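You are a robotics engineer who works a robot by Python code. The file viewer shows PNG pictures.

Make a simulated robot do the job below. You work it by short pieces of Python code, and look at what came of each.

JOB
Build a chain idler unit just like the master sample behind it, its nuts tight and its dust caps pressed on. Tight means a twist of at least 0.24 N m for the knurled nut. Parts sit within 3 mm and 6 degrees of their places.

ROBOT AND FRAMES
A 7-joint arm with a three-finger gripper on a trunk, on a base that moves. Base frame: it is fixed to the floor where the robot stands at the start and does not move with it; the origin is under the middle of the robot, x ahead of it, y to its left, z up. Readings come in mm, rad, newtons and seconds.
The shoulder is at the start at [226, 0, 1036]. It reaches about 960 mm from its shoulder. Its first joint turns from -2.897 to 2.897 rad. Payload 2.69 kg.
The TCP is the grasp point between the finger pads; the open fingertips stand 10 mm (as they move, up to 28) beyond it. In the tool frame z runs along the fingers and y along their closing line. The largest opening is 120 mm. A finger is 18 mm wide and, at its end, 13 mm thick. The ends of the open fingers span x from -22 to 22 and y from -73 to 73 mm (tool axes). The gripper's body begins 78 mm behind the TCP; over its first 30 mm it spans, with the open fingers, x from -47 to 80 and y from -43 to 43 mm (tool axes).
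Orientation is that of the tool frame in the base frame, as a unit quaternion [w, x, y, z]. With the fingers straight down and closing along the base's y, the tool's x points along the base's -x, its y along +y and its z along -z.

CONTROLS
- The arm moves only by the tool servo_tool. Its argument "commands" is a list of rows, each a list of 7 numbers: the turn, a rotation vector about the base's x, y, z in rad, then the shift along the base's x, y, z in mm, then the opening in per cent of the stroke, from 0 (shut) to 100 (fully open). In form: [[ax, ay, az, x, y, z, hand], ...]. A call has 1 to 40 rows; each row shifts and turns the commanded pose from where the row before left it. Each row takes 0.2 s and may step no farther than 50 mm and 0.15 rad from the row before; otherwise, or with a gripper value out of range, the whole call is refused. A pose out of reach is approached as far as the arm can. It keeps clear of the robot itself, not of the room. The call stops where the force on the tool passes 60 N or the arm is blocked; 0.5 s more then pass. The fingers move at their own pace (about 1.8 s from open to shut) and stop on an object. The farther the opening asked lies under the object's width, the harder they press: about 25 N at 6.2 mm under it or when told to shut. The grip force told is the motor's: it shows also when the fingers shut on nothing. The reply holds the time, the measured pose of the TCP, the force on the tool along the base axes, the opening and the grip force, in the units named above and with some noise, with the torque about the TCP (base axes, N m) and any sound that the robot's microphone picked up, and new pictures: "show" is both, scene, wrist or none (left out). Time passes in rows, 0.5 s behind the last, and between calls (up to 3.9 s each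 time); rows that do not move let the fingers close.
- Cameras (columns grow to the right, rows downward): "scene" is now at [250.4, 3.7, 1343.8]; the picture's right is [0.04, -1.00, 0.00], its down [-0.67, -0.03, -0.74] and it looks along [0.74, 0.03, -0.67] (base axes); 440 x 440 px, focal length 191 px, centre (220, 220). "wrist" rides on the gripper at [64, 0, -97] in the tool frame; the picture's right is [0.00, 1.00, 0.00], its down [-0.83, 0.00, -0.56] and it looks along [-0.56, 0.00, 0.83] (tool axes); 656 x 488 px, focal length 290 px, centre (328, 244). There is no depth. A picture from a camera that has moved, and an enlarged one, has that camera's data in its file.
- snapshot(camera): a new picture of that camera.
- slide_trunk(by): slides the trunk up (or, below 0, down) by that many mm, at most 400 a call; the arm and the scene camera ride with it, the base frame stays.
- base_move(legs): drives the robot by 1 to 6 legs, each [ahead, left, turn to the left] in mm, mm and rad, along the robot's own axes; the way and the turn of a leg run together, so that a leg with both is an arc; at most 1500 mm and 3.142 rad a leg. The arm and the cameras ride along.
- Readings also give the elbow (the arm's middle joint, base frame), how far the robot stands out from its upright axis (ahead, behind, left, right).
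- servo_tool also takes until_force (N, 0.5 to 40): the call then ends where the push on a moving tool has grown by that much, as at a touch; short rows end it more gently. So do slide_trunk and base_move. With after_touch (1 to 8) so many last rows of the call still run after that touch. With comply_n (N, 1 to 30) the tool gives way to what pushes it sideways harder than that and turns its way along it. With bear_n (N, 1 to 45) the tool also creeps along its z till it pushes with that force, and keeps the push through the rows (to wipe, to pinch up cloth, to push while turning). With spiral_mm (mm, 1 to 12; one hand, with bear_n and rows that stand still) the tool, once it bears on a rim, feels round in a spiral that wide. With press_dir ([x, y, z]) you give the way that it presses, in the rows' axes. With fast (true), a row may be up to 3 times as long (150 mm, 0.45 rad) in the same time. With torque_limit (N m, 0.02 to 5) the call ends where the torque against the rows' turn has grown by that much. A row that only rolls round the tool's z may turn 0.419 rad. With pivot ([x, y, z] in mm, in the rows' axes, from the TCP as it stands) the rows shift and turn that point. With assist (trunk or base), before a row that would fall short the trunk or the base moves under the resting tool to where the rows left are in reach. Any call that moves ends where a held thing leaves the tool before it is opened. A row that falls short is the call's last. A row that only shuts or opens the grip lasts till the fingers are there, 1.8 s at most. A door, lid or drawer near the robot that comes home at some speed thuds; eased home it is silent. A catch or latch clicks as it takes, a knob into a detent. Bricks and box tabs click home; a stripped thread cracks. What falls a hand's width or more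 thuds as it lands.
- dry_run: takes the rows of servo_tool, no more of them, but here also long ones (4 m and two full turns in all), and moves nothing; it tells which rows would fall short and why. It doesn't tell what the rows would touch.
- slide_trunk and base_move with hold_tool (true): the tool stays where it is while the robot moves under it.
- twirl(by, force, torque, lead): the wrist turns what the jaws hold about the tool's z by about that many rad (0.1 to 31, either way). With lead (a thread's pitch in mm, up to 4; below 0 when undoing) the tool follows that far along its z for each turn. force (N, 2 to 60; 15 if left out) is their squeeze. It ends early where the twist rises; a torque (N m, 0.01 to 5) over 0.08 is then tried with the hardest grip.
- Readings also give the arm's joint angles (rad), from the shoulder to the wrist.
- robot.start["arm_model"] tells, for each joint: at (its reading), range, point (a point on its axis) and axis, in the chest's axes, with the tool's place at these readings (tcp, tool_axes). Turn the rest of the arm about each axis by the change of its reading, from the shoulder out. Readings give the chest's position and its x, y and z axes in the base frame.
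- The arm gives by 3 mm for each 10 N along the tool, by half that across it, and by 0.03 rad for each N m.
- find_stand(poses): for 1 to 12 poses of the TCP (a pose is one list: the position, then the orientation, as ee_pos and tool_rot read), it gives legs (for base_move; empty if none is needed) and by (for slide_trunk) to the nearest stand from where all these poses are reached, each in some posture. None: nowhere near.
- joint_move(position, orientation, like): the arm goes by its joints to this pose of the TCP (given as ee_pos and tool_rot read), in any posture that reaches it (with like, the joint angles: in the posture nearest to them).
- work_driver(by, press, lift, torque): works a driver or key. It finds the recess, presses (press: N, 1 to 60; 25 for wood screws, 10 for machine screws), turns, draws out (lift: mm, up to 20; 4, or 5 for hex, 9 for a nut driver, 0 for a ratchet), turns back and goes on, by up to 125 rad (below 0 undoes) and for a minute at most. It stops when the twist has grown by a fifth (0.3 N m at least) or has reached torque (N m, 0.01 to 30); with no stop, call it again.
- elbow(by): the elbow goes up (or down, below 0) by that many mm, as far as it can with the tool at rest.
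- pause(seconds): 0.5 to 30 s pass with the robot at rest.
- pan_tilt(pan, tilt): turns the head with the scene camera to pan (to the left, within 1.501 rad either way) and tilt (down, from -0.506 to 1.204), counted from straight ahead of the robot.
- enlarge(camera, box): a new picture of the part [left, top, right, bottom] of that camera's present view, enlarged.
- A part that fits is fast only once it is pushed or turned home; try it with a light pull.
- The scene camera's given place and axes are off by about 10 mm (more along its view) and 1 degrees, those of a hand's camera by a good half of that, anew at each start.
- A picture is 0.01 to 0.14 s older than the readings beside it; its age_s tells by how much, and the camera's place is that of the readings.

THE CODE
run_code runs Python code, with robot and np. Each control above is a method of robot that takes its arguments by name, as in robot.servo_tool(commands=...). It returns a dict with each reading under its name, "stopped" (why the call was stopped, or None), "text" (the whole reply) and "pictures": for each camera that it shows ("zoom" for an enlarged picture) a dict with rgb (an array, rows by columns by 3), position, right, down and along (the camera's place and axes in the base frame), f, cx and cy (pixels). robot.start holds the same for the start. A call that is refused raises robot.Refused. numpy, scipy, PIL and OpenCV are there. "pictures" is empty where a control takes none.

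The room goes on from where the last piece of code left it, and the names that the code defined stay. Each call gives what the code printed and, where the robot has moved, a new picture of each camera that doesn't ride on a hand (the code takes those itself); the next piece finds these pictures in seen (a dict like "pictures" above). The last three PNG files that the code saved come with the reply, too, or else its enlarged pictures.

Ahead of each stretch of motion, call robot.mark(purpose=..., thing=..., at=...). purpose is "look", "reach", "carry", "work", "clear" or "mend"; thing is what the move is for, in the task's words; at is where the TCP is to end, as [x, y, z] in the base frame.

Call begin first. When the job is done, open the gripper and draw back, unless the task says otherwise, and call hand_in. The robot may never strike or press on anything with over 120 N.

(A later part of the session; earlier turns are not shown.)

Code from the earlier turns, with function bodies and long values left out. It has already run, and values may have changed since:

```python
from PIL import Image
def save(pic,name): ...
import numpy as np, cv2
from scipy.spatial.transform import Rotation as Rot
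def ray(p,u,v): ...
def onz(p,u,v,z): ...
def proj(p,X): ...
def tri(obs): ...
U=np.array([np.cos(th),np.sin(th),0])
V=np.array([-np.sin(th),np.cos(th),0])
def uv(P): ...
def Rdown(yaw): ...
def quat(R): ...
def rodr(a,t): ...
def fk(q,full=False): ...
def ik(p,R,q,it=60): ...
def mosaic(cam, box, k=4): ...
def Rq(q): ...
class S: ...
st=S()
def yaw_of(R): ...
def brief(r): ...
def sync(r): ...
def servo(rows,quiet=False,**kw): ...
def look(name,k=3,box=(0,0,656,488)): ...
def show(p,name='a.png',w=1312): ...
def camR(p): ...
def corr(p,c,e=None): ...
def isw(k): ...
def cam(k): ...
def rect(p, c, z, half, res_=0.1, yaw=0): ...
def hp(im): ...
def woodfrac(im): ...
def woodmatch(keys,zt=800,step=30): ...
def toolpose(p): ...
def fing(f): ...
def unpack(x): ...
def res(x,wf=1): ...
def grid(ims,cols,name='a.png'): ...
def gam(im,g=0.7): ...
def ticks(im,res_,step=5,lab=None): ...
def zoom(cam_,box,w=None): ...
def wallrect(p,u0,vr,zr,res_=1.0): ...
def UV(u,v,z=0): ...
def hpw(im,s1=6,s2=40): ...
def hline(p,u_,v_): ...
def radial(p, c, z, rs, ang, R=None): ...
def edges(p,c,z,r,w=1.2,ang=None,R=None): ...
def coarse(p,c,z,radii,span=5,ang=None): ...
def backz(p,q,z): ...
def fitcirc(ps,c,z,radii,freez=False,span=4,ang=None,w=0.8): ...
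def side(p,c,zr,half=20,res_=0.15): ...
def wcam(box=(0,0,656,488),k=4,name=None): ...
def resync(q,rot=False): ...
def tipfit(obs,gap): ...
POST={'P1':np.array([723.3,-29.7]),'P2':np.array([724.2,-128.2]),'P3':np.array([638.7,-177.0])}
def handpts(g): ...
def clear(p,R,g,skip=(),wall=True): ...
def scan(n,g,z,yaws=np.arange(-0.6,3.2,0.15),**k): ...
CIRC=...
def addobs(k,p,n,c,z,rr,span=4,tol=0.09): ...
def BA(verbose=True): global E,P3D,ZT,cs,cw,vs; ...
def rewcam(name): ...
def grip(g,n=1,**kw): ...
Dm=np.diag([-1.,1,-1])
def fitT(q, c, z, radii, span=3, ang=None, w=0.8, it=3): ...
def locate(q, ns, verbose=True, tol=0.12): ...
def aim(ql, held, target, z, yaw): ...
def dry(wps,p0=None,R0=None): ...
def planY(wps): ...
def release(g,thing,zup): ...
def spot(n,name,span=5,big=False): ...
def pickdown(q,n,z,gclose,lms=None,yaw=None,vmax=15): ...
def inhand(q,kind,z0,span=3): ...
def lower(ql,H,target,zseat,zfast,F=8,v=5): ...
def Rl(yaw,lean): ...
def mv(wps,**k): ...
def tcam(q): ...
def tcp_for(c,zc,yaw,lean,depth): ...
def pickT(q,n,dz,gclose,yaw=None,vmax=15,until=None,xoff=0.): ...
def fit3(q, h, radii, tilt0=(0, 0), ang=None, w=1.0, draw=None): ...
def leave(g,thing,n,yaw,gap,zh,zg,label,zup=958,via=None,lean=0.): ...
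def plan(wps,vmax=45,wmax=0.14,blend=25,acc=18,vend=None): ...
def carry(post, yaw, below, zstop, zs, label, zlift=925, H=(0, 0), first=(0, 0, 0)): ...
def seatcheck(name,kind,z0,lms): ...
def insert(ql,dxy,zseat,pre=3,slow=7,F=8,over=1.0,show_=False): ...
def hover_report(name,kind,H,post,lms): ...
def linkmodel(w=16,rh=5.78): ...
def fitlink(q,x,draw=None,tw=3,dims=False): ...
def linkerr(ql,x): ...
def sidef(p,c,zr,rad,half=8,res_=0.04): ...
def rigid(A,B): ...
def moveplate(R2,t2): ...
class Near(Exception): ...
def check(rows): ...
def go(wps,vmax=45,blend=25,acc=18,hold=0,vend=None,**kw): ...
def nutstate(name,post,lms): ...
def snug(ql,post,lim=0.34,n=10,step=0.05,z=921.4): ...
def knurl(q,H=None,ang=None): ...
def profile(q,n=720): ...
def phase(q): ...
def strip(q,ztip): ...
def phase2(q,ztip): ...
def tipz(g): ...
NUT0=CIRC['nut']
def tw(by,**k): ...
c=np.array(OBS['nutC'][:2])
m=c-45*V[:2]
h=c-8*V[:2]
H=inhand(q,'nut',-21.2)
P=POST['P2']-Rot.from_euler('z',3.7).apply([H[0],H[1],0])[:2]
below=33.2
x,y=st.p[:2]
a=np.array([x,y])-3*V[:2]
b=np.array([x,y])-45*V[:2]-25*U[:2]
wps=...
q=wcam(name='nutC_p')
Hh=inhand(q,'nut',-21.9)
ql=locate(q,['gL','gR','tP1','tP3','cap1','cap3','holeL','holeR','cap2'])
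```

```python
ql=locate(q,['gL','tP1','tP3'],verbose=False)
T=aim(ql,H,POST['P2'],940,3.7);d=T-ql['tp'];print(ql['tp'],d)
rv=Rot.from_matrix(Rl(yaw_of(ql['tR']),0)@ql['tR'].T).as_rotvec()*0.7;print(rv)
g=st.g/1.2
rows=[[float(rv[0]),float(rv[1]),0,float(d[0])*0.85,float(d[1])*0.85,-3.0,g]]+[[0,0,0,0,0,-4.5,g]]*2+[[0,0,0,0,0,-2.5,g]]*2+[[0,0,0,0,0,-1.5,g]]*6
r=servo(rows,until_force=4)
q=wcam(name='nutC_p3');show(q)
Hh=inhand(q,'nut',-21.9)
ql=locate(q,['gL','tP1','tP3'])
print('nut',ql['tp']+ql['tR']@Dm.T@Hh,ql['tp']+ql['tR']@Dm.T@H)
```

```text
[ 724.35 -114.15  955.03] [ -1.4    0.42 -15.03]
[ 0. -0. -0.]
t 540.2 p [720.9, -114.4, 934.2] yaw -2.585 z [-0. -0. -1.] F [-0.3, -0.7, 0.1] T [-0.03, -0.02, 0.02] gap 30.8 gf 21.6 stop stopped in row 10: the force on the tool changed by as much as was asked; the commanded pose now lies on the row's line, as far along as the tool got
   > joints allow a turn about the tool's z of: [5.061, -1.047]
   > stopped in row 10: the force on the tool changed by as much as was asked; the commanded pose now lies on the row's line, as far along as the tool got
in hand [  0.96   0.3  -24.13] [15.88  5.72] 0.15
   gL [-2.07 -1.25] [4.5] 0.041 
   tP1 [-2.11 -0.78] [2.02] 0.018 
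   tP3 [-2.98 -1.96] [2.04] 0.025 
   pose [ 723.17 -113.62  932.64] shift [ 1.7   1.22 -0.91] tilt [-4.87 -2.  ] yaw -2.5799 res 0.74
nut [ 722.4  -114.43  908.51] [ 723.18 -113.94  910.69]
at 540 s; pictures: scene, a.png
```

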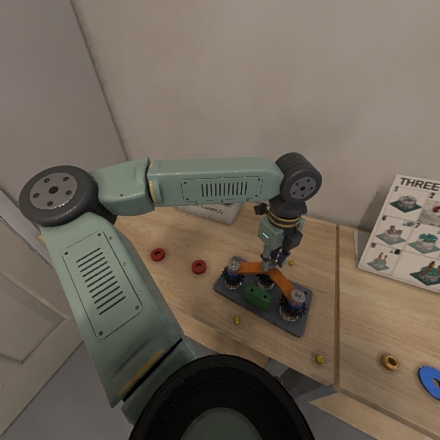

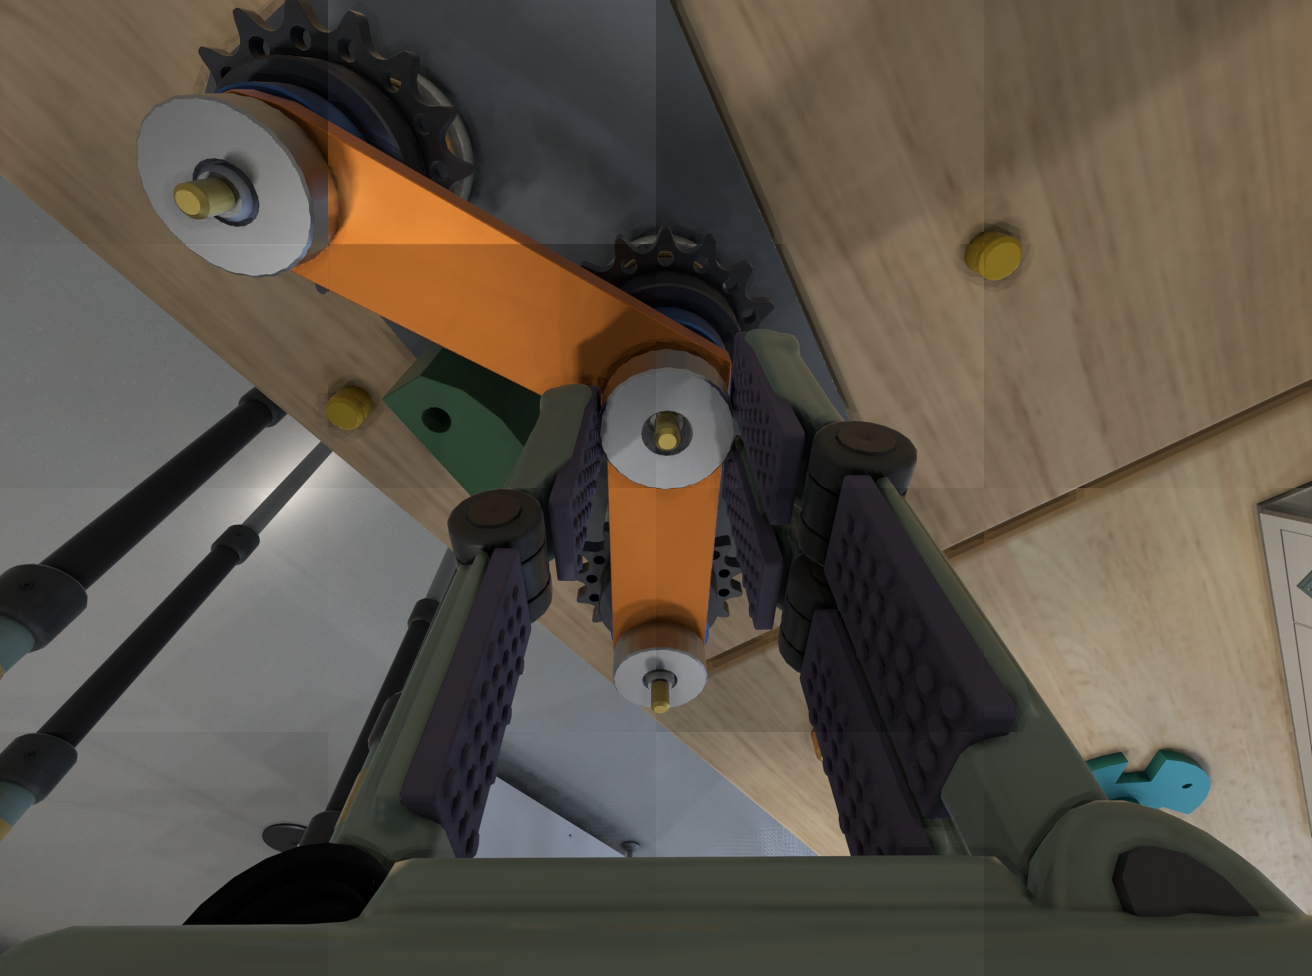

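```python
robot.mark(purpose='work',thing='third knurled nut',at=[723.1,-114.0,924.])
r=servo([[0,0,0,0,0,-1.0,st.g/1.2]])
r=tw(20,force=15,torque=0.36,lead=1.5)
q=wcam(name='nutC_t1');show(q);ql=locate(q,['gL','gR','tP1','tP3','holeL','holeR','cap1','cap2','redB'])
for z0 in (-21,-24):
    Hh=inhand(q,'nut',z0,span=3);print('nut',ql['tp']+ql['tR']@Dm.T@Hh)
```

```text
t 541.0 p [720.9, -114.2, 933.8] yaw -2.585 z [-0. -0. -1.] F [-0.4, 0.5, -1.0] T [-0.02, -0.02, -0.04] gap 30.8 gf 21.2 stop None
   > joints allow a turn about the tool's z of: [5.061, -1.047]
time: 606.5
ee_pos: [725.2, -113.7, 936.4]
tool_rot: [-0.006, 0.873, -0.487, -0.006]
force: [1.0, -0.1, -0.3]
mean force: [0.94, 0.63, -0.06]
ft_torque: [0.02, -0.02, 0.01]
finger_gap: 0.0
finger_force: 19.1
joint angles: [-0.853, 1.897, 1.311, 2.244, 1.155, 1.578, -0.41]
elbow: [644.8, 231.7, 1162.2]
trunk travel left (down, up): [-616.0, -3.0]
robot x, y, heading: [168.2, 2.4, 0.006]
stands out: [611.0, 306.0, 306.0, 306.0]
chest position: [296.7, 1.0, 1038.2]
chest axes: [[1.0, 0.0046, -0.0001], [-0.0046, 1.0, 0.0], [0.0001, 0.0, 1.0]]
head pan, tilt: [0.04, 0.74]
fingers rolled: 14.137
strokes: 5
stopped: the grip shut on nothing
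   gL [0.07 2.37] [4.23] 0.203 SKIP
   gR [-1.88  0.2 ] [4.43] 0.074 
   tP1 [ 0.73 -2.88] [1.92] 0.267 SKIP
   tP3 [-2.3   0.17] [2.01] 0.029 
   holeL [-1.81  0.59] [5.54] 0.052 
   holeR [-1.96 -0.15] [5.58] 0.056 
   cap1 [1.32 1.58] [6.61] 0.243 SKIP
   redB [-1.86  0.93] [23.99 10.16] 0.07 
   pose [ 726.49 -112.71  936.38] shift [ 1.71 -0.17 -0.54] tilt [-2.81 17.1 ] yaw 2.1292 res 1.08
in hand [ -2.14   2.71 -19.82] [15.88  5.23] 0.285
nut [ 725.26 -115.62  916.51]
in hand [ -1.25   2.91 -22.  ] [15.87  5.21] 0.228
nut [ 724.62 -114.94  914.34]
at 607 s; pictures: scene, a.png
```

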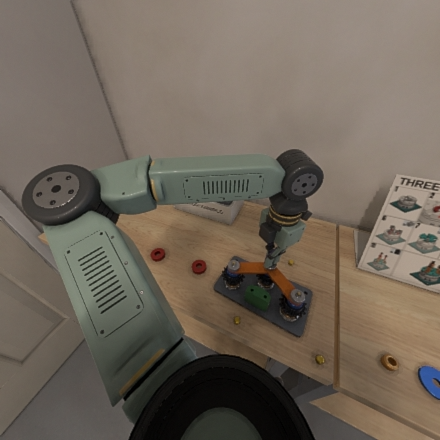

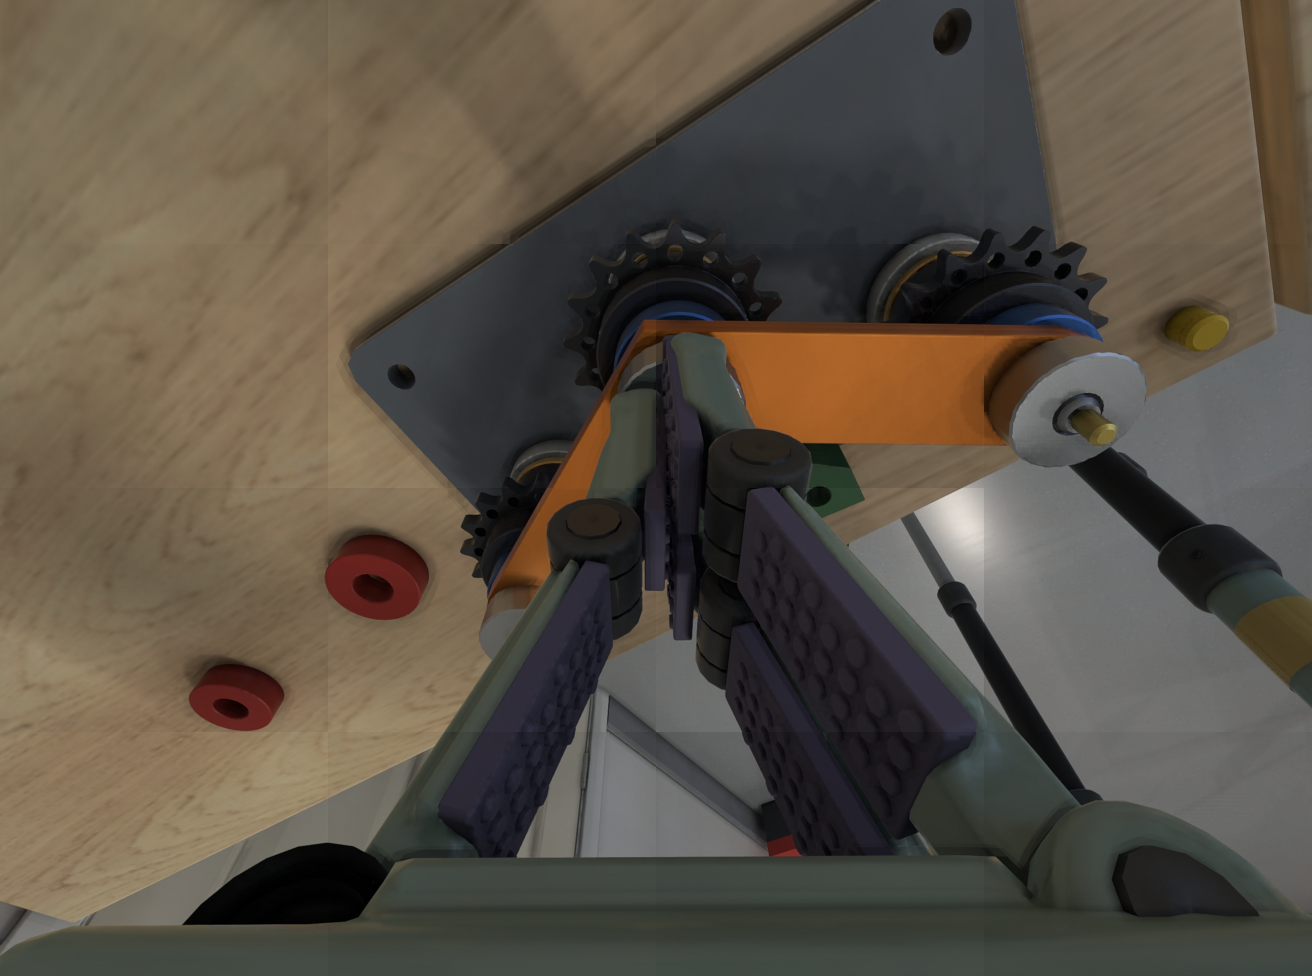

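```python
robot.mark(purpose='mend',thing='third knurled nut',at=[723.1,-114.0,927.])
r=grip(44)
q=wcam(name='nutC_t2');show(q);LMS=['gL','gR','tP1','tP3','holeL','holeR','redB'];ql=locate(q,LMS)
def nutz(q,ql,post,z0):
    out=[]
    for z_ in (z0-1.5,z0,z0+1.5):
        h0=Dm@ql['tR'].T@(np.r_[POST[post],z_]-ql['tp']);P,r_,e=fitT(q,h0,h0[2],NUT0[1],span=1.5);W=ql['tp']+ql['tR']@Dm@P
        o=ql['position'];d=W-o;s_=((POST[post]-o[:2])@d[:2])/(d[:2]@d[:2]);out.append((round(float(W[2]),2),round(float((o+d*s_)[2]),2),round(e,2)))
    print('hand',ql['tp'],'yaw',round(yaw_of(ql['tR']),3),'off',ql['tp'][:2]-POST[post],'nut edge z (size, axis, res)',out)
nutz(q,ql,'P2',905.5)
```

```text
t 607.5 p [724.9, -113.9, 936.3] yaw 2.122 z [-0.01  0.02 -1.  ] F [-0.2, -0.4, 0.5] T [-0.01, 0.0, -0.05] gap 43.8 gf 0.1 stop None
   > mean force: [0.89, 0.48, 0.7]
   > joints allow a turn about the tool's z of: [3.491, -2.618]
   gL [-1.85  0.35] [4.43] 0.044 
   gR [-2.55  3.27] [4.36] 0.234 SKIP
   tP1 [-2.07  0.72] [2.05] 0.059 
   tP3 [-2.33  0.16] [2.01] 0.029 
   holeL [-1.85  0.51] [5.53] 0.046 
   holeR [-2.04 -0.17] [5.58] 0.054 
   redB [-1.91  0.84] [23.98 10.16] 0.054 
   pose [ 726.23 -112.97  936.31] shift [ 1.81 -0.16 -0.5 ] tilt [-2.84 17.15] yaw 2.1287 res 1.01
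hand [ 726.23 -112.97  936.31] yaw 2.129 off [3.17 1.03] nut edge z (size, axis, res) [(905.47, 906.83, 0.11), (905.5, 906.82, 0.1), (905.5, 906.82, 0.1)]
at 608 s; pictures: scene, a.png
```

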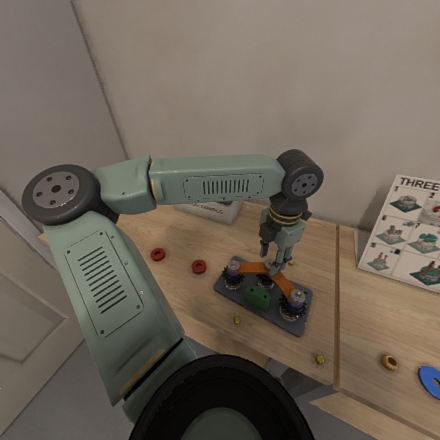

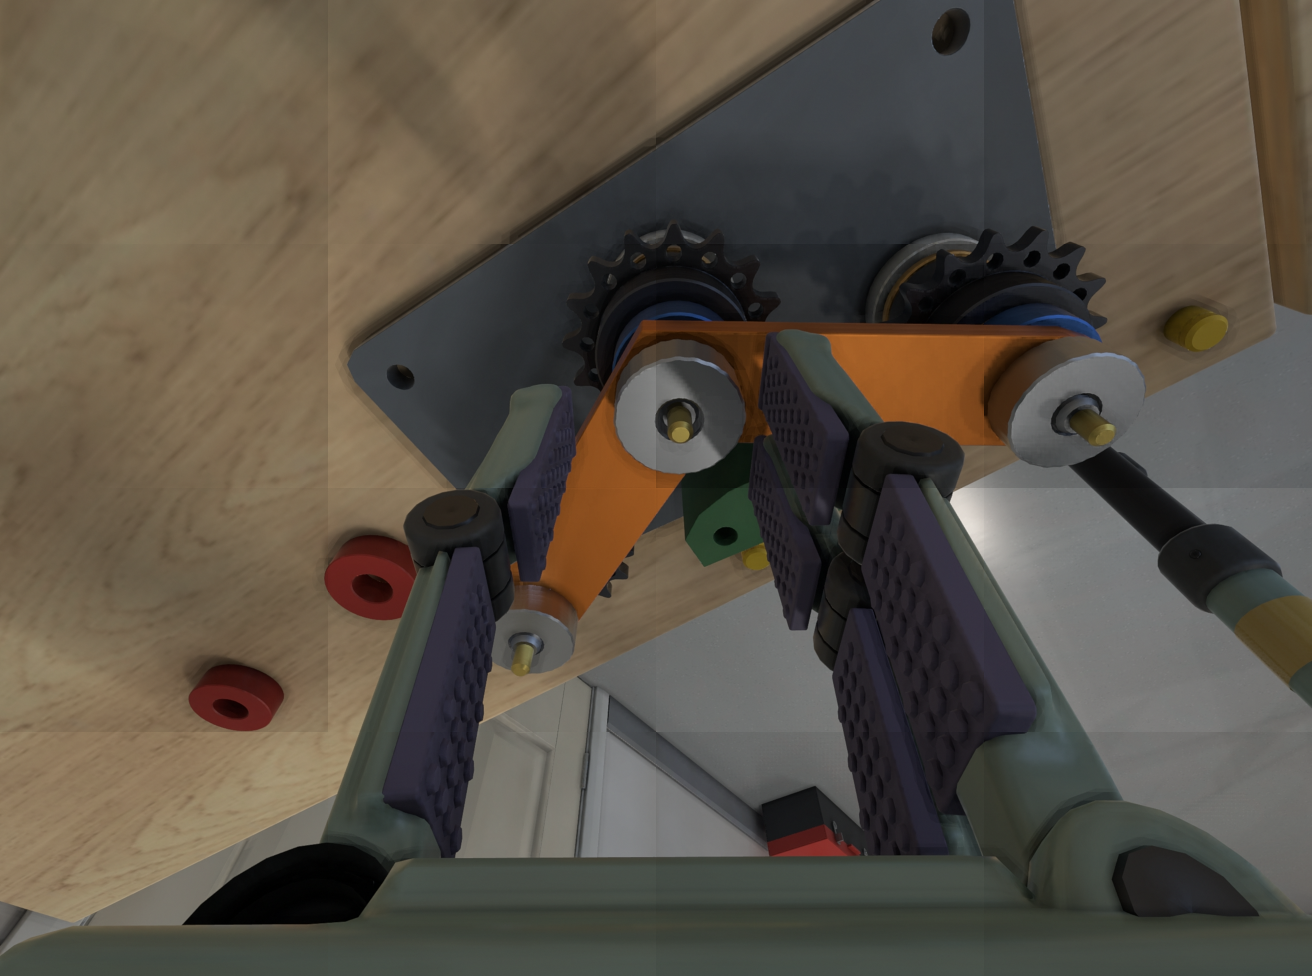

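```python
def ease(total,vmax=0.40):
    # roll steps with a soft start and end
    n=int(np.ceil(abs(total)/vmax+1));w=np.r_[0.5,np.ones(n-2),0.5];return w*total/w.sum()
def centre(ql,post,z):
    return np.r_[POST[post]-Rot.from_euler('z',yaw_of(ql['tR'])).apply([0,0.3,0])[:2],z]-ql['tp']
d=np.r_[POST['P2'],927.9]-ql['tp'];rv=Rot.from_matrix(Rl(yaw_of(ql['tR']),0)@ql['tR'].T).as_rotvec();print(d,rv)
rows=[[float(rv[0]),float(rv[1]),0.1,float(d[0])*0.9,float(d[1])*0.9,-1.0,44/1.2]]
s=ease(1.85);rows+=[[0,0,float(a),0,0,float((d[2]+1)*a/1.85),42/1.2] for a in s]
r=servo(rows)
q=wcam(name='nutC_t3');show(q);ql=locate(q,LMS);nutz(q,ql,'P2',906)
```

```text
[-3.17 -1.03 -8.41] [-0.02 -0.   -0.  ]
t 609.4 p [722.5, -114.3, 930.2] yaw -2.205 z [ 0. -0. -1.] F [-0.1, 0.1, -1.0] T [0.0, -0.05, -0.01] gap 42.0 gf 0.0 stop None
   > joints allow a turn about the tool's z of: [5.411, -0.698]
   gL [-1.29 -0.31] [4.49] 0.041 
   gR [-1.27 -0.4 ] [4.46] 0.034 
   tP3 [-1.65 -0.41] [2.04] 0.021 
   holeR [-1.47 -0.45] [5.44] 0.055 
   pose [ 723.79 -112.43  929.1 ] shift [ 1.28  0.32 -0.15] tilt [ 6.28 -1.27] yaw -2.1979 res 0.79
hand [ 723.79 -112.43  929.1 ] yaw -2.198 off [0.73 1.58] nut edge z (size, axis, res) [(906.26, 907.09, 0.13), (906.22, 907.12, 0.12), (906.11, 907.18, 0.13)]
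at 609 s; pictures: scene, a.png
```

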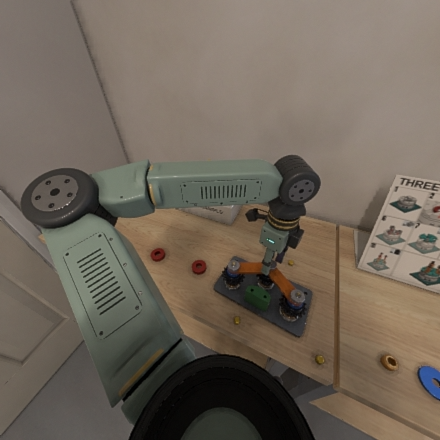

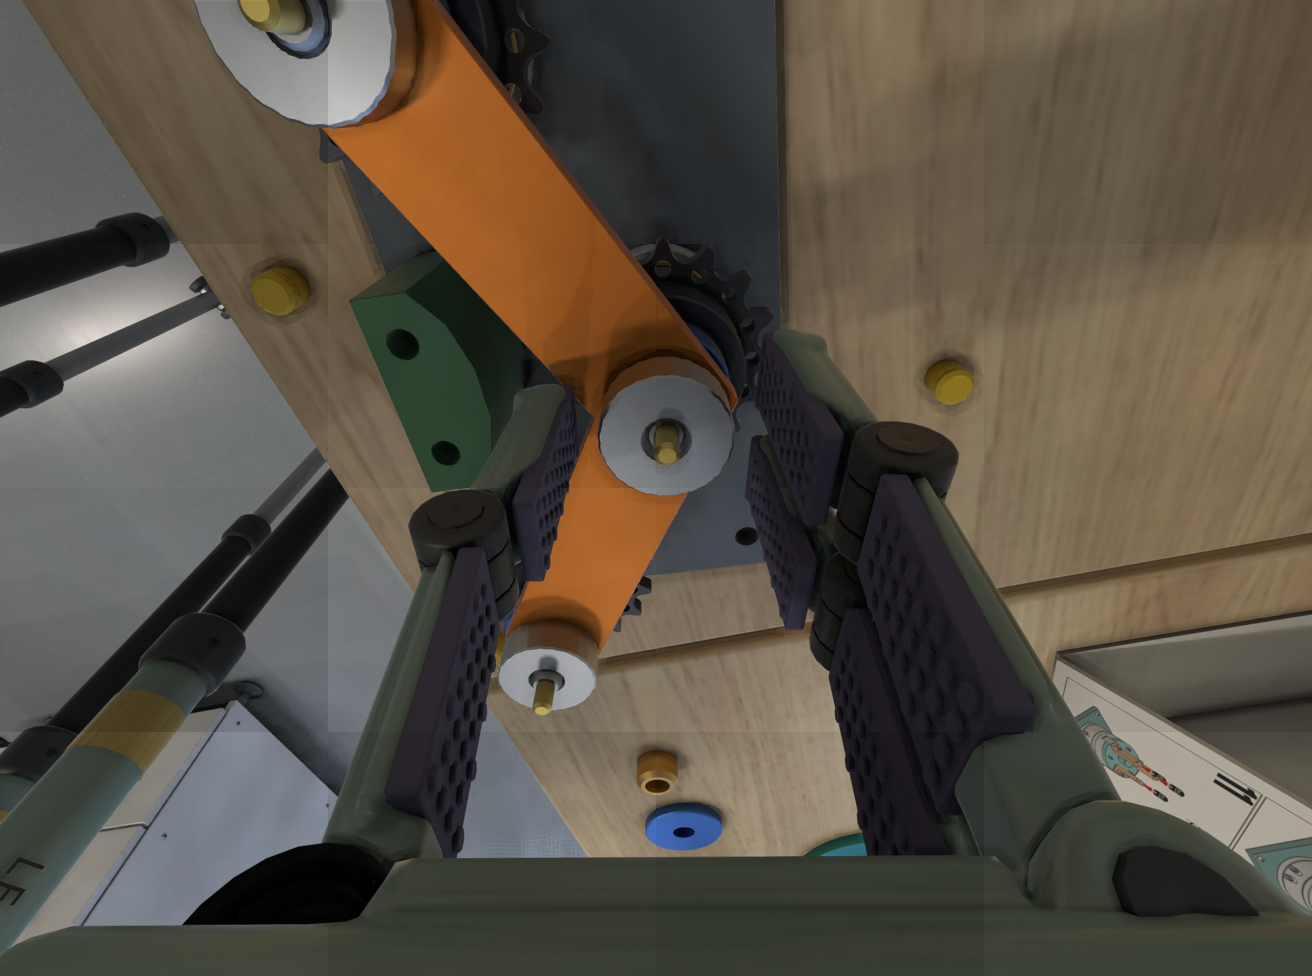

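```python
robot.mark(purpose='work',thing='third knurled nut',at=[723.1,-114.0,924.])
def stroke(ql,z,ang=4.5,gap=28.0,k=0.8,lead=1.0,n0=2):
    d=centre(ql,'P2',z)*k;print('corr',d)
    rows=[[0,0,0,*map(float,d),gap/1.2]]+[[0,0,0,0,0,0,gap/1.2]]*n0
    rows+=[[0,0,-float(a),0,0,-float(a)*1.5/2/np.pi*lead,gap/1.2] for a in ease(ang)]
    return servo(rows)
r=stroke(ql,927.9)
print(r['joint angles'],r['elbow'])
q=wcam(name='nutC_t4');show(q);ql=locate(q,LMS);nutz(q,ql,'P2',905.4)
```

```text
corr [-0.77 -1.12 -0.96]
t 612.9 p [722.0, -116.5, 925.7] yaw -0.425 z [ 0.  0. -1.] F [0.0, 0.3, 0.3] T [0.02, 0.0, 0.02] gap 30.5 gf 11.3 stop None
   > joints allow a turn about the tool's z of: [0.873, -5.236]
[-0.806, 1.71, 1.255, 2.271, 1.26, 1.719, 2.061] [664.8, 235.2, 1100.3]
   gL [0.92 0.19] [4.52] 0.052 
   gR [0.26 0.04] [4.56] 0.044 
   tP1 [-1.47 -1.75] [1.67] 0.132 SKIP
   tP3 [-1.15 -0.18] [2.14] 0.055 
   holeL [ 1.64 -1.72] [5.52] 0.03 
   holeR [-1.62 -1.01] [5.52] 0.024 
   pose [ 722.18 -114.13  926.16] shift [ 0.09  0.88 -0.94] tilt [2.1  2.16] yaw -0.4048 res 1.71
hand [ 722.18 -114.13  926.16] yaw -0.405 off [-0.88 -0.12] nut edge z (size, axis, res) [(905.18, 905.42, 0.13), (905.34, 905.48, 0.15), (905.37, 905.54, 0.16)]
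at 613 s; pictures: scene, a.png
```

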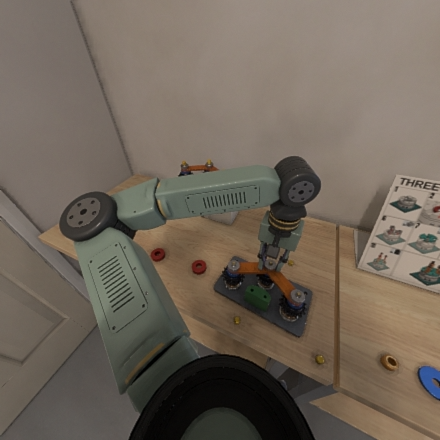

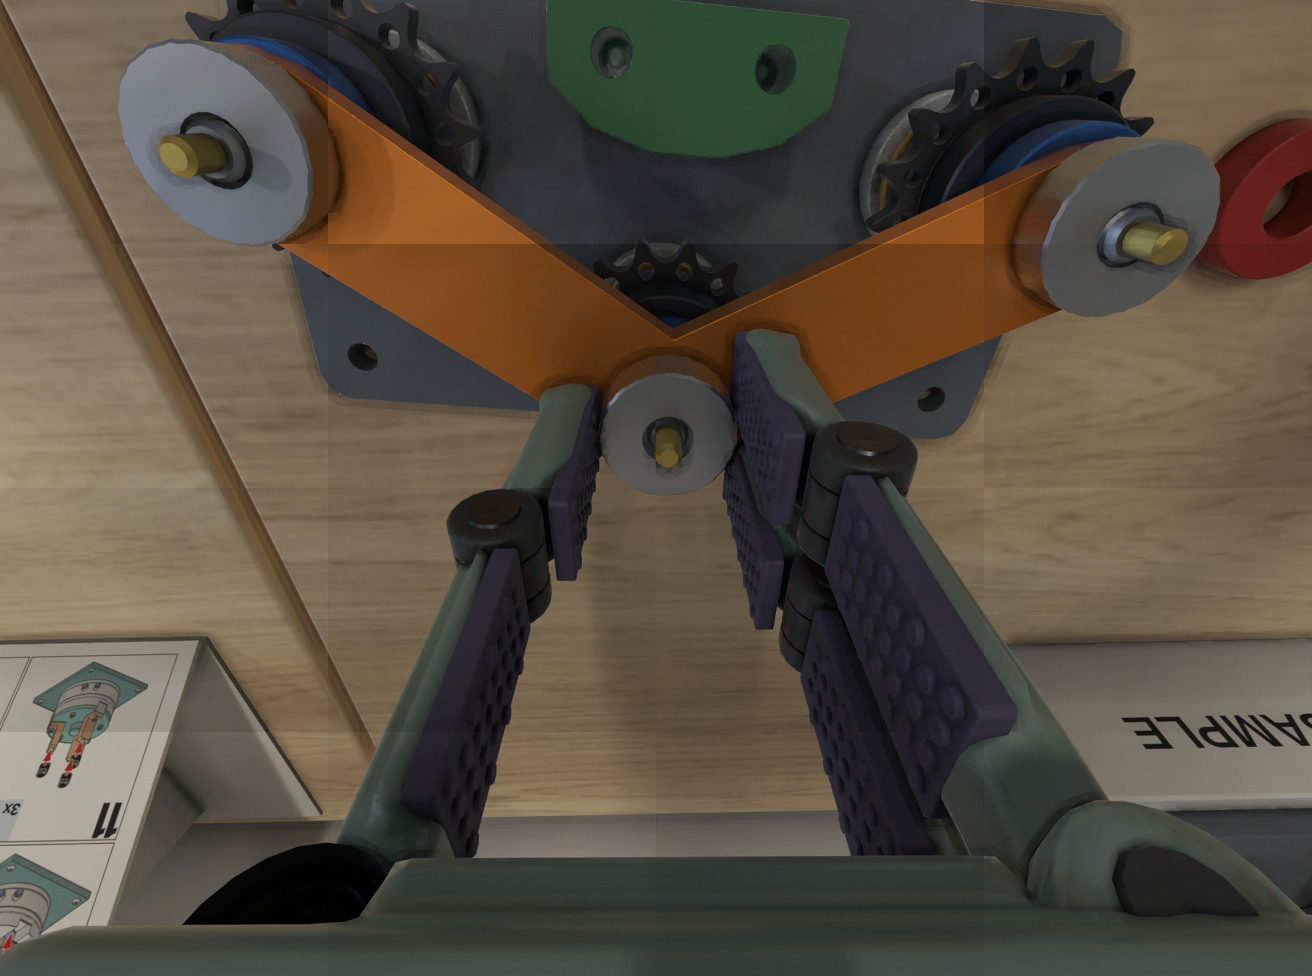

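```python
def back(ang=4.6,dz=0.):
    rows=[[0,0,0,0,0,0,41/1.2]]+[[0,0,float(a),0,0,dz*float(a)/ang,41/1.2] for a in ease(ang)]
    return servo(rows)
r=back(4.6)
print(r['joint angles'],r['elbow'])
q=wcam(name='nutC_t5');show(q);ql=locate(q,LMS+['cap1','cap2'],tol=0.2);nutz(q,ql,'P2',905.4)
```

```text
t 616.5 p [721.6, -116.0, 925.7] yaw -2.106 z [ 0.01 -0.   -1.  ] F [0.3, 0.6, 0.2] T [-0.04, 0.02, 0.02] gap 41.7 gf 0.0 stop None
   > joints allow a turn about the tool's z of: [5.585, -0.524]
[-0.869, 1.908, 1.335, 2.276, 1.171, 1.522, -2.47] [640.4, 241.2, 1164.3]
   gL [-1.63 -0.25] [4.46] 0.033 
   gR [-1.53 -0.26] [4.47] 0.038 
   tP3 [-1.72 -0.14] [2.04] 0.023 
   holeR [-1.54 -0.39] [5.44] 0.054 
   cap1 [-1.59 -0.4 ] [6.6] 0.172 
   cap2 [-0.45 -0.55] [6.33] 0.111 
   pose [ 722.75 -113.32  926.07] shift [ 1.54  0.08 -0.16] tilt [ 5.11 -3.26] yaw -2.1026 res 4.17
hand [ 722.75 -113.32  926.07] yaw -2.103 off [-0.31  0.69] nut edge z (size, axis, res) [(904.78, 905.53, 0.15), (904.8, 905.55, 0.14), (904.96, 905.58, 0.16)]
at 616 s; pictures: scene, a.png
```

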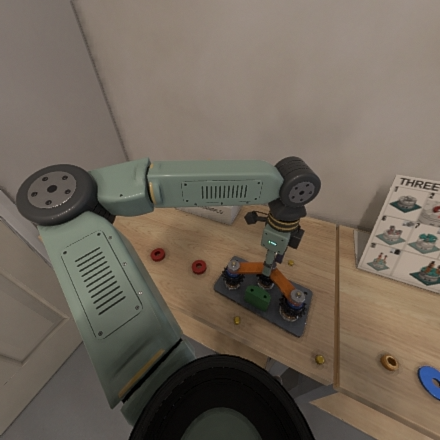

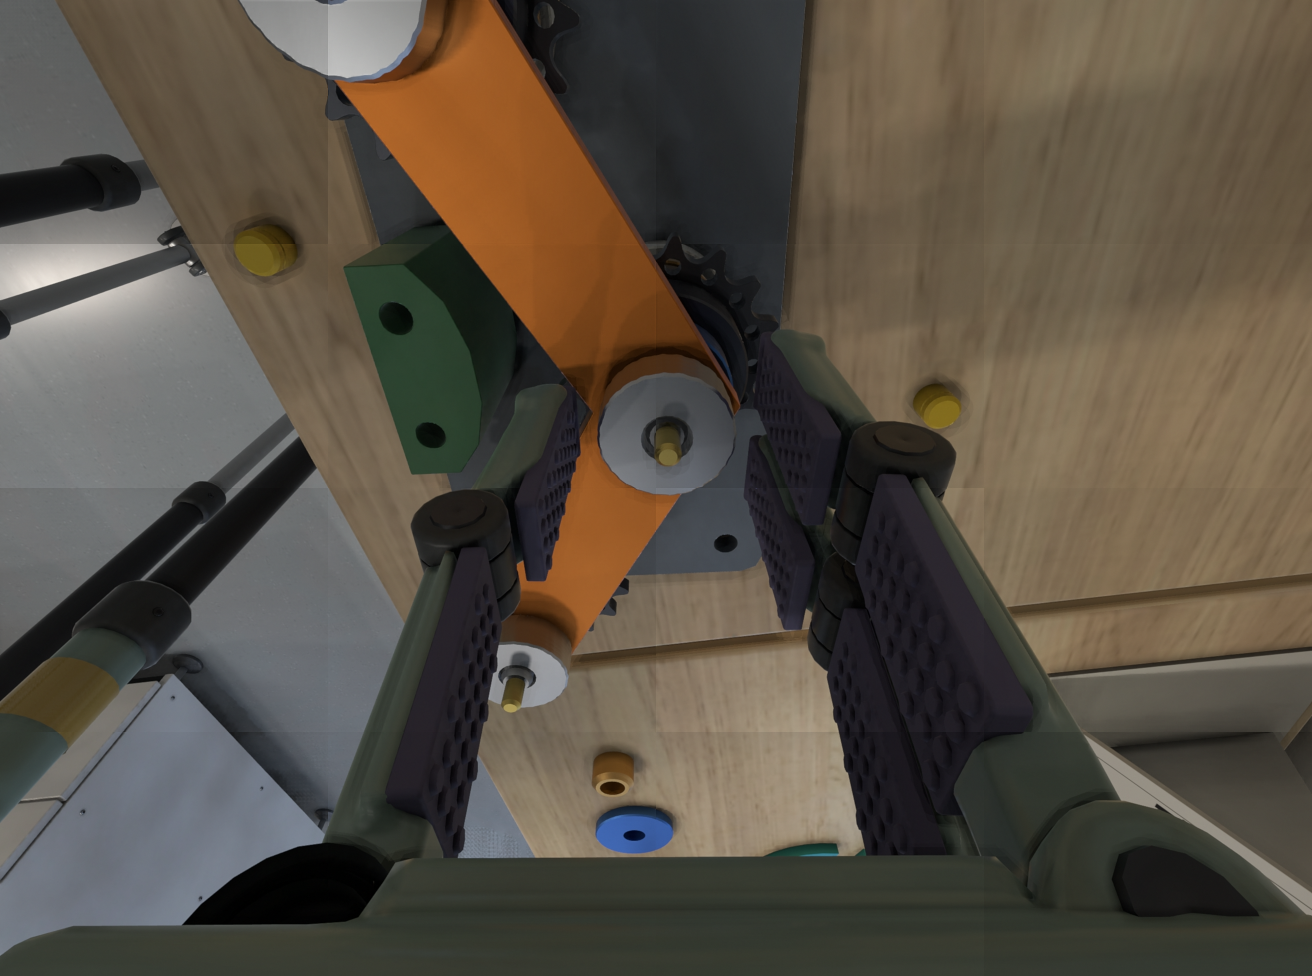

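```python
for i in range(2):
    r=stroke(ql,926.3-1.1*i,ang=4.65,k=0.7)
    if r['stopped'] or abs(r['ft_torque'][2])>0.12 or np.hypot(*r['force'][:2])>8: break
    r=back(4.65)
    q=wcam(name='nutC_t6%d'%i);ql=locate(q,LMS,verbose=False);nutz(q,ql,'P2',904.3-1.1*i)
show(q)
```

```text
corr [ 0.04 -0.37  0.16]
t 620.5 p [721.9, -116.2, 926.6] yaw -0.479 z [-0.    0.01 -1.  ] F [0.2, 3.2, -0.9] T [0.11, -0.05, 0.03] gap 30.8 gf 10.1 stop None
   > joints allow a turn about the tool's z of: [0.873, -5.236]
t 623.9 p [720.1, -114.7, 925.5] yaw -2.106 z [ 0. -0. -1.] F [0.0, -0.3, 0.0] T [-0.04, 0.0, -0.02] gap 40.7 gf 0.1 stop None
   > joints allow a turn about the tool's z of: [5.585, -0.524]
hand [ 721.68 -113.74  925.8 ] yaw -2.099 off [-1.39  0.27] nut edge z (size, axis, res) [(904.07, 904.75, 0.14), (904.07, 904.73, 0.14), (904.21, 904.74, 0.15)]
corr [ 0.79 -0.08 -0.42]
t 627.8 p [722.1, -114.9, 925.8] yaw -0.474 z [ 0.  0. -1.] F [-0.5, 1.2, -0.3] T [-0.02, 0.01, 0.04] gap 30.7 gf 9.9 stop None
   > joints allow a turn about the tool's z of: [0.873, -5.236]
t 631.3 p [722.2, -115.6, 924.9] yaw -2.106 z [ 0.01 -0.   -1.  ] F [-0.3, -0.4, -0.4] T [0.02, 0.02, 0.02] gap 40.2 gf 0.1 stop None
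   > joints allow a turn about the tool's z of: [5.585, -0.524]
hand [ 722.8  -113.72  924.57] yaw -2.101 off [-0.26  0.29] nut edge z (size, axis, res) [(903.04, 903.23, 0.14), (903.11, 903.23, 0.13), (903.11, 903.24, 0.11)]
at 631 s; pictures: scene, a.png
```

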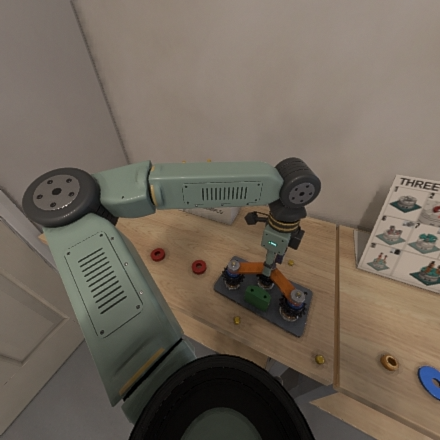

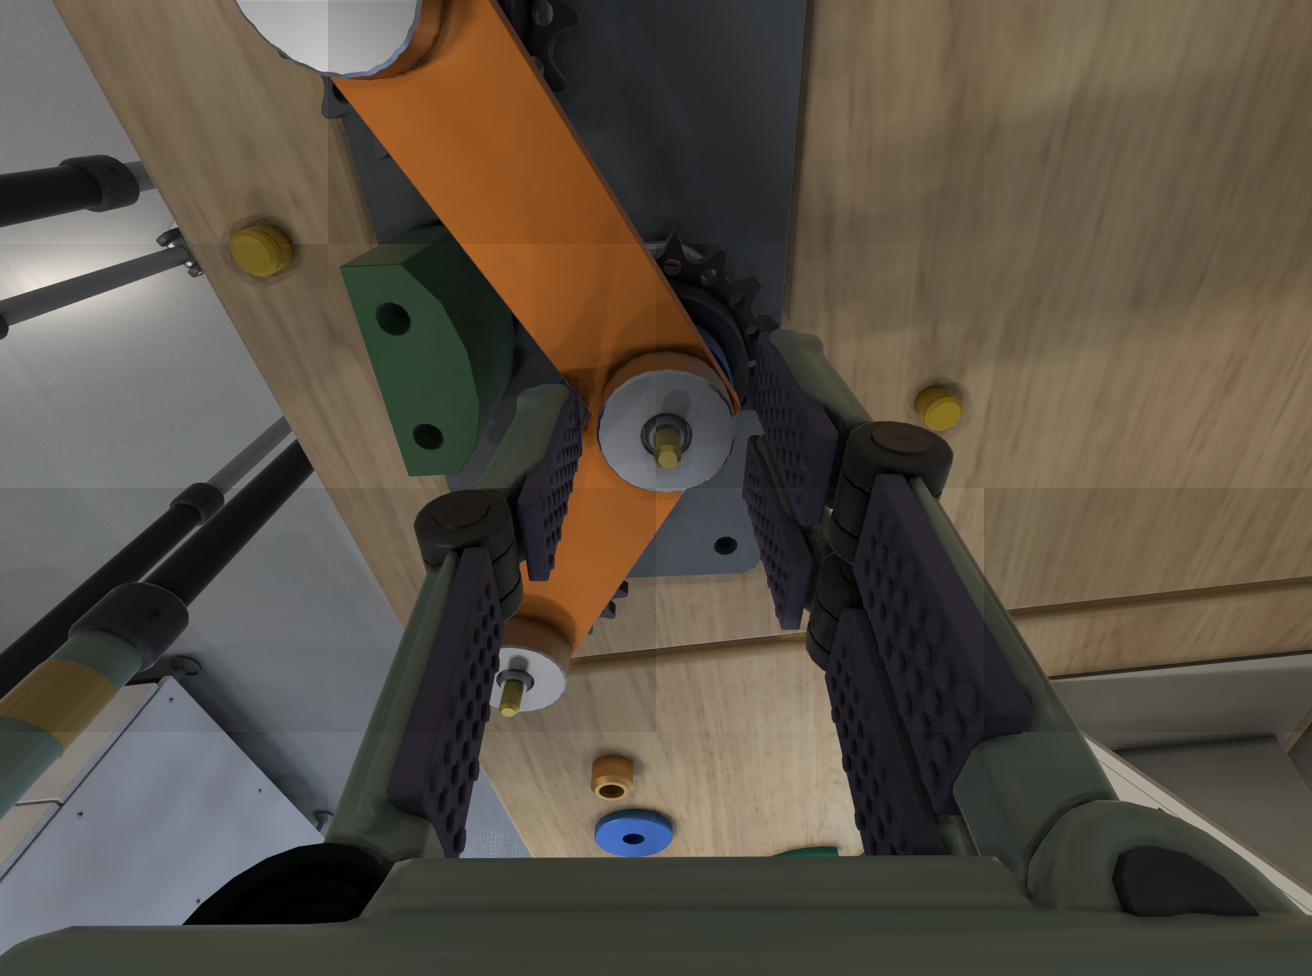

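```python
r=stroke(ql,924.4,ang=4.7,gap=0.,k=0.7,lead=0.6,n0=2)
print(r['joint angles'],r['elbow'])
q=wcam(name='nutC_t7');show(q);ql=locate(q,LMS,verbose=True);nutz(q,ql,'P2',902.4)
```

```text
corr [ 0.   -0.1  -0.12]
t 635.4 p [721.6, -115.4, 923.9] yaw -0.524 z [ 0.  0. -1.] F [-1.0, 2.6, -0.2] T [0.02, 0.05, 0.22] gap 31.0 gf 25.5 stop None
   > joints allow a turn about the tool's z of: [0.873, -5.236]
[-0.805, 1.7, 1.26, 2.274, 1.271, 1.723, 2.154] [667.1, 234.6, 1100.3]
   gL [-0.13  0.42] [4.52] 0.059 
   gR [-0.56  0.11] [4.51] 0.056 
   tP1 [0.26 0.3 ] [2.13] 0.053 
   tP3 [-1.15 -0.  ] [2.1] 0.05 
   holeL [-0.16 -0.44] [5.52] 0.034 
   holeR [-1.52 -0.17] [5.5] 0.038 
   pose [ 722.06 -113.98  923.22] shift [ 0.63  0.1  -0.54] tilt [1.77 3.35] yaw -0.5117 res 1.7
hand [ 722.06 -113.98  923.22] yaw -0.512 off [-1.    0.03] nut edge z (size, axis, res) [(902.34, 902.59, 0.14), (902.35, 902.59, 0.12), (901.69, 902.68, 0.17)]
at 635 s; pictures: scene, a.png
```

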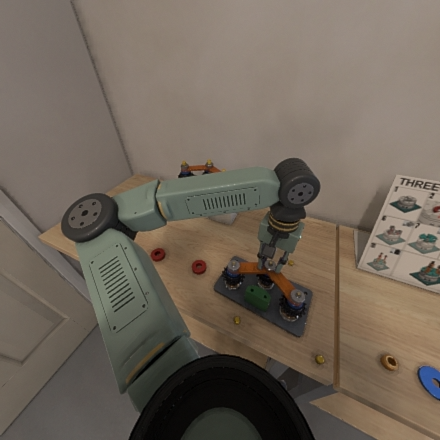

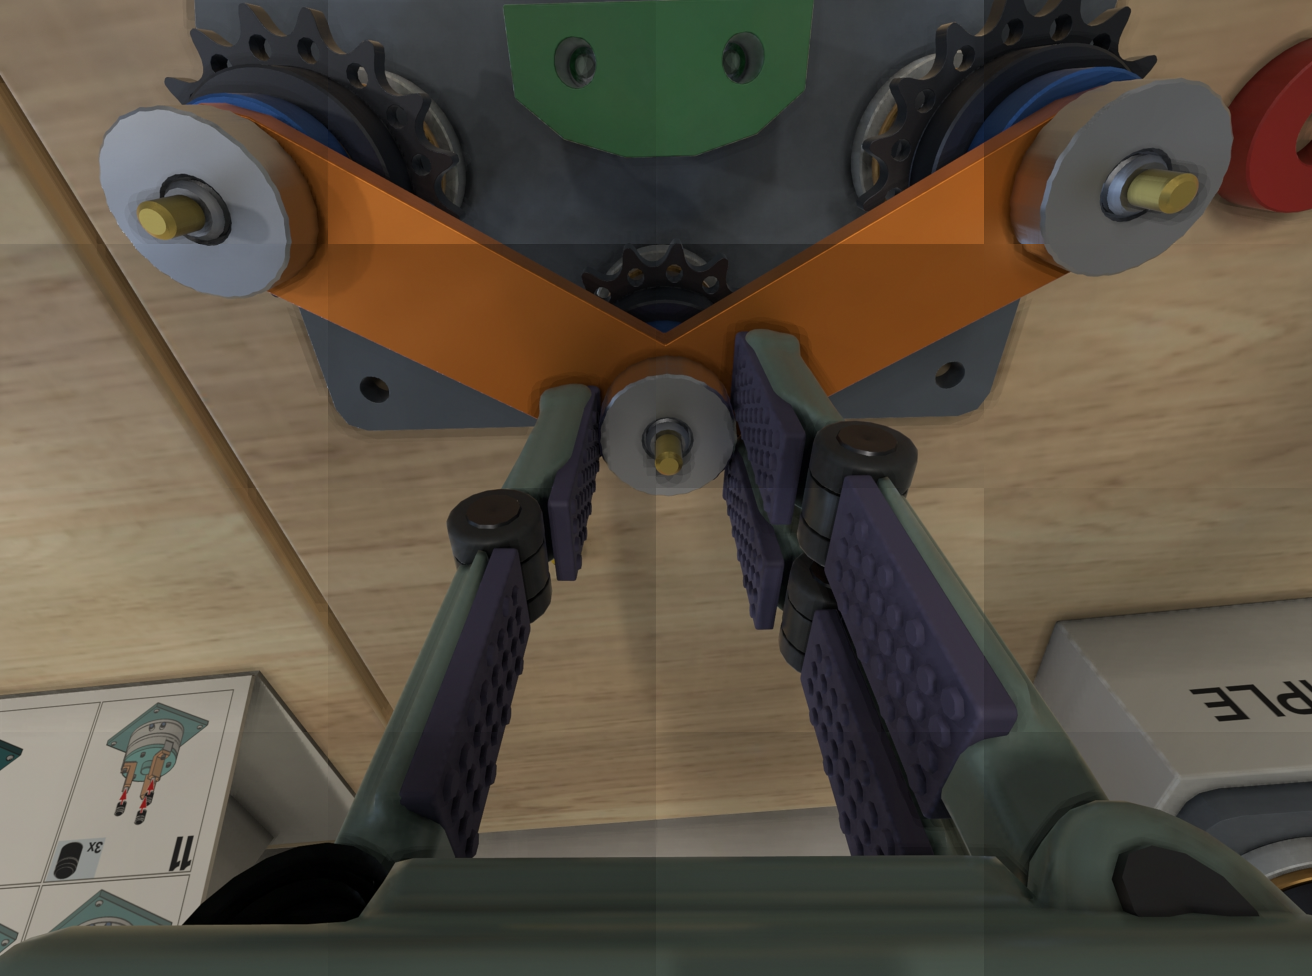

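```python
q0=wcam(name='nutC_t7b');I0=phase2(q0,-8.9)
r=servo([[0,0,-0.41,0,0,0,0],[0,0,-0.2,0,0,0,0],[0,0,-0.03,0,0,0,0]])
print(r['joint angles'],r['elbow'])
q=wcam(name='nutC_t8');show(q);ql=locate(q,LMS,verbose=True);nutz(q,ql,'P2',902.4)
I1=phase2(q,914.4-ql['tp'][2])
ims=[]
for q_,zt in ((q0,-8.9),(q,914.4-ql['tp'][2])):
    t=tcam(q_);c_,r_,e=fitcirc([t],(0.8,0.3),zt,(2.0,),span=2.5,w=0.4)
    ims.append(gam(rect(t,c_,zt-11.4,19,0.05,yaw=-yaw_of(q_['tR']))))
Image.fromarray(np.hstack(ims)).save('b.png')
```

```text
[ 1.09  0.37 -8.9 ] -0.518 [(-0.7, 6.2), (-1.44, 10.7)]
t 636.2 p [721.7, -115.6, 923.7] yaw -1.158 z [-0.  0. -1.] F [-3.4, -0.2, 1.2] T [0.05, 0.07, 0.23] gap 31.0 gf 24.7 stop None
   > joints allow a turn about the tool's z of: [0.175, -5.934]
[-0.796, 1.674, 1.251, 2.272, 1.281, 1.747, 2.787] [668.3, 233.2, 1086.7]
   gL [1.  0.6] [4.51] 0.042 
   gR [0.6 0.7] [4.52] 0.036 
   tP3 [-0.41  0.64] [2.01] 0.027 
   holeL [ 1.43 -0.6 ] [5.52] 0.043 
   holeR [2.1  2.72] [5.34] 0.242 SKIP
   pose [ 722.53 -113.93  923.31] shift [-0.41 -0.13 -0.3 ] tilt [-2.8   4.64] yaw -1.1476 res 1.93
hand [ 722.53 -113.93  923.31] yaw -1.148 off [-0.53  0.07] nut edge z (size, axis, res) [(902.7, 902.99, 0.15), (902.66, 903.0, 0.15), (902.69, 902.96, 0.15)]
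[ 0.82  0.53 -8.91] -1.157 [(-0.26, 5.5), (-0.46, 7.4)]
at 636 s; pictures: scene, a.png, b.png
```

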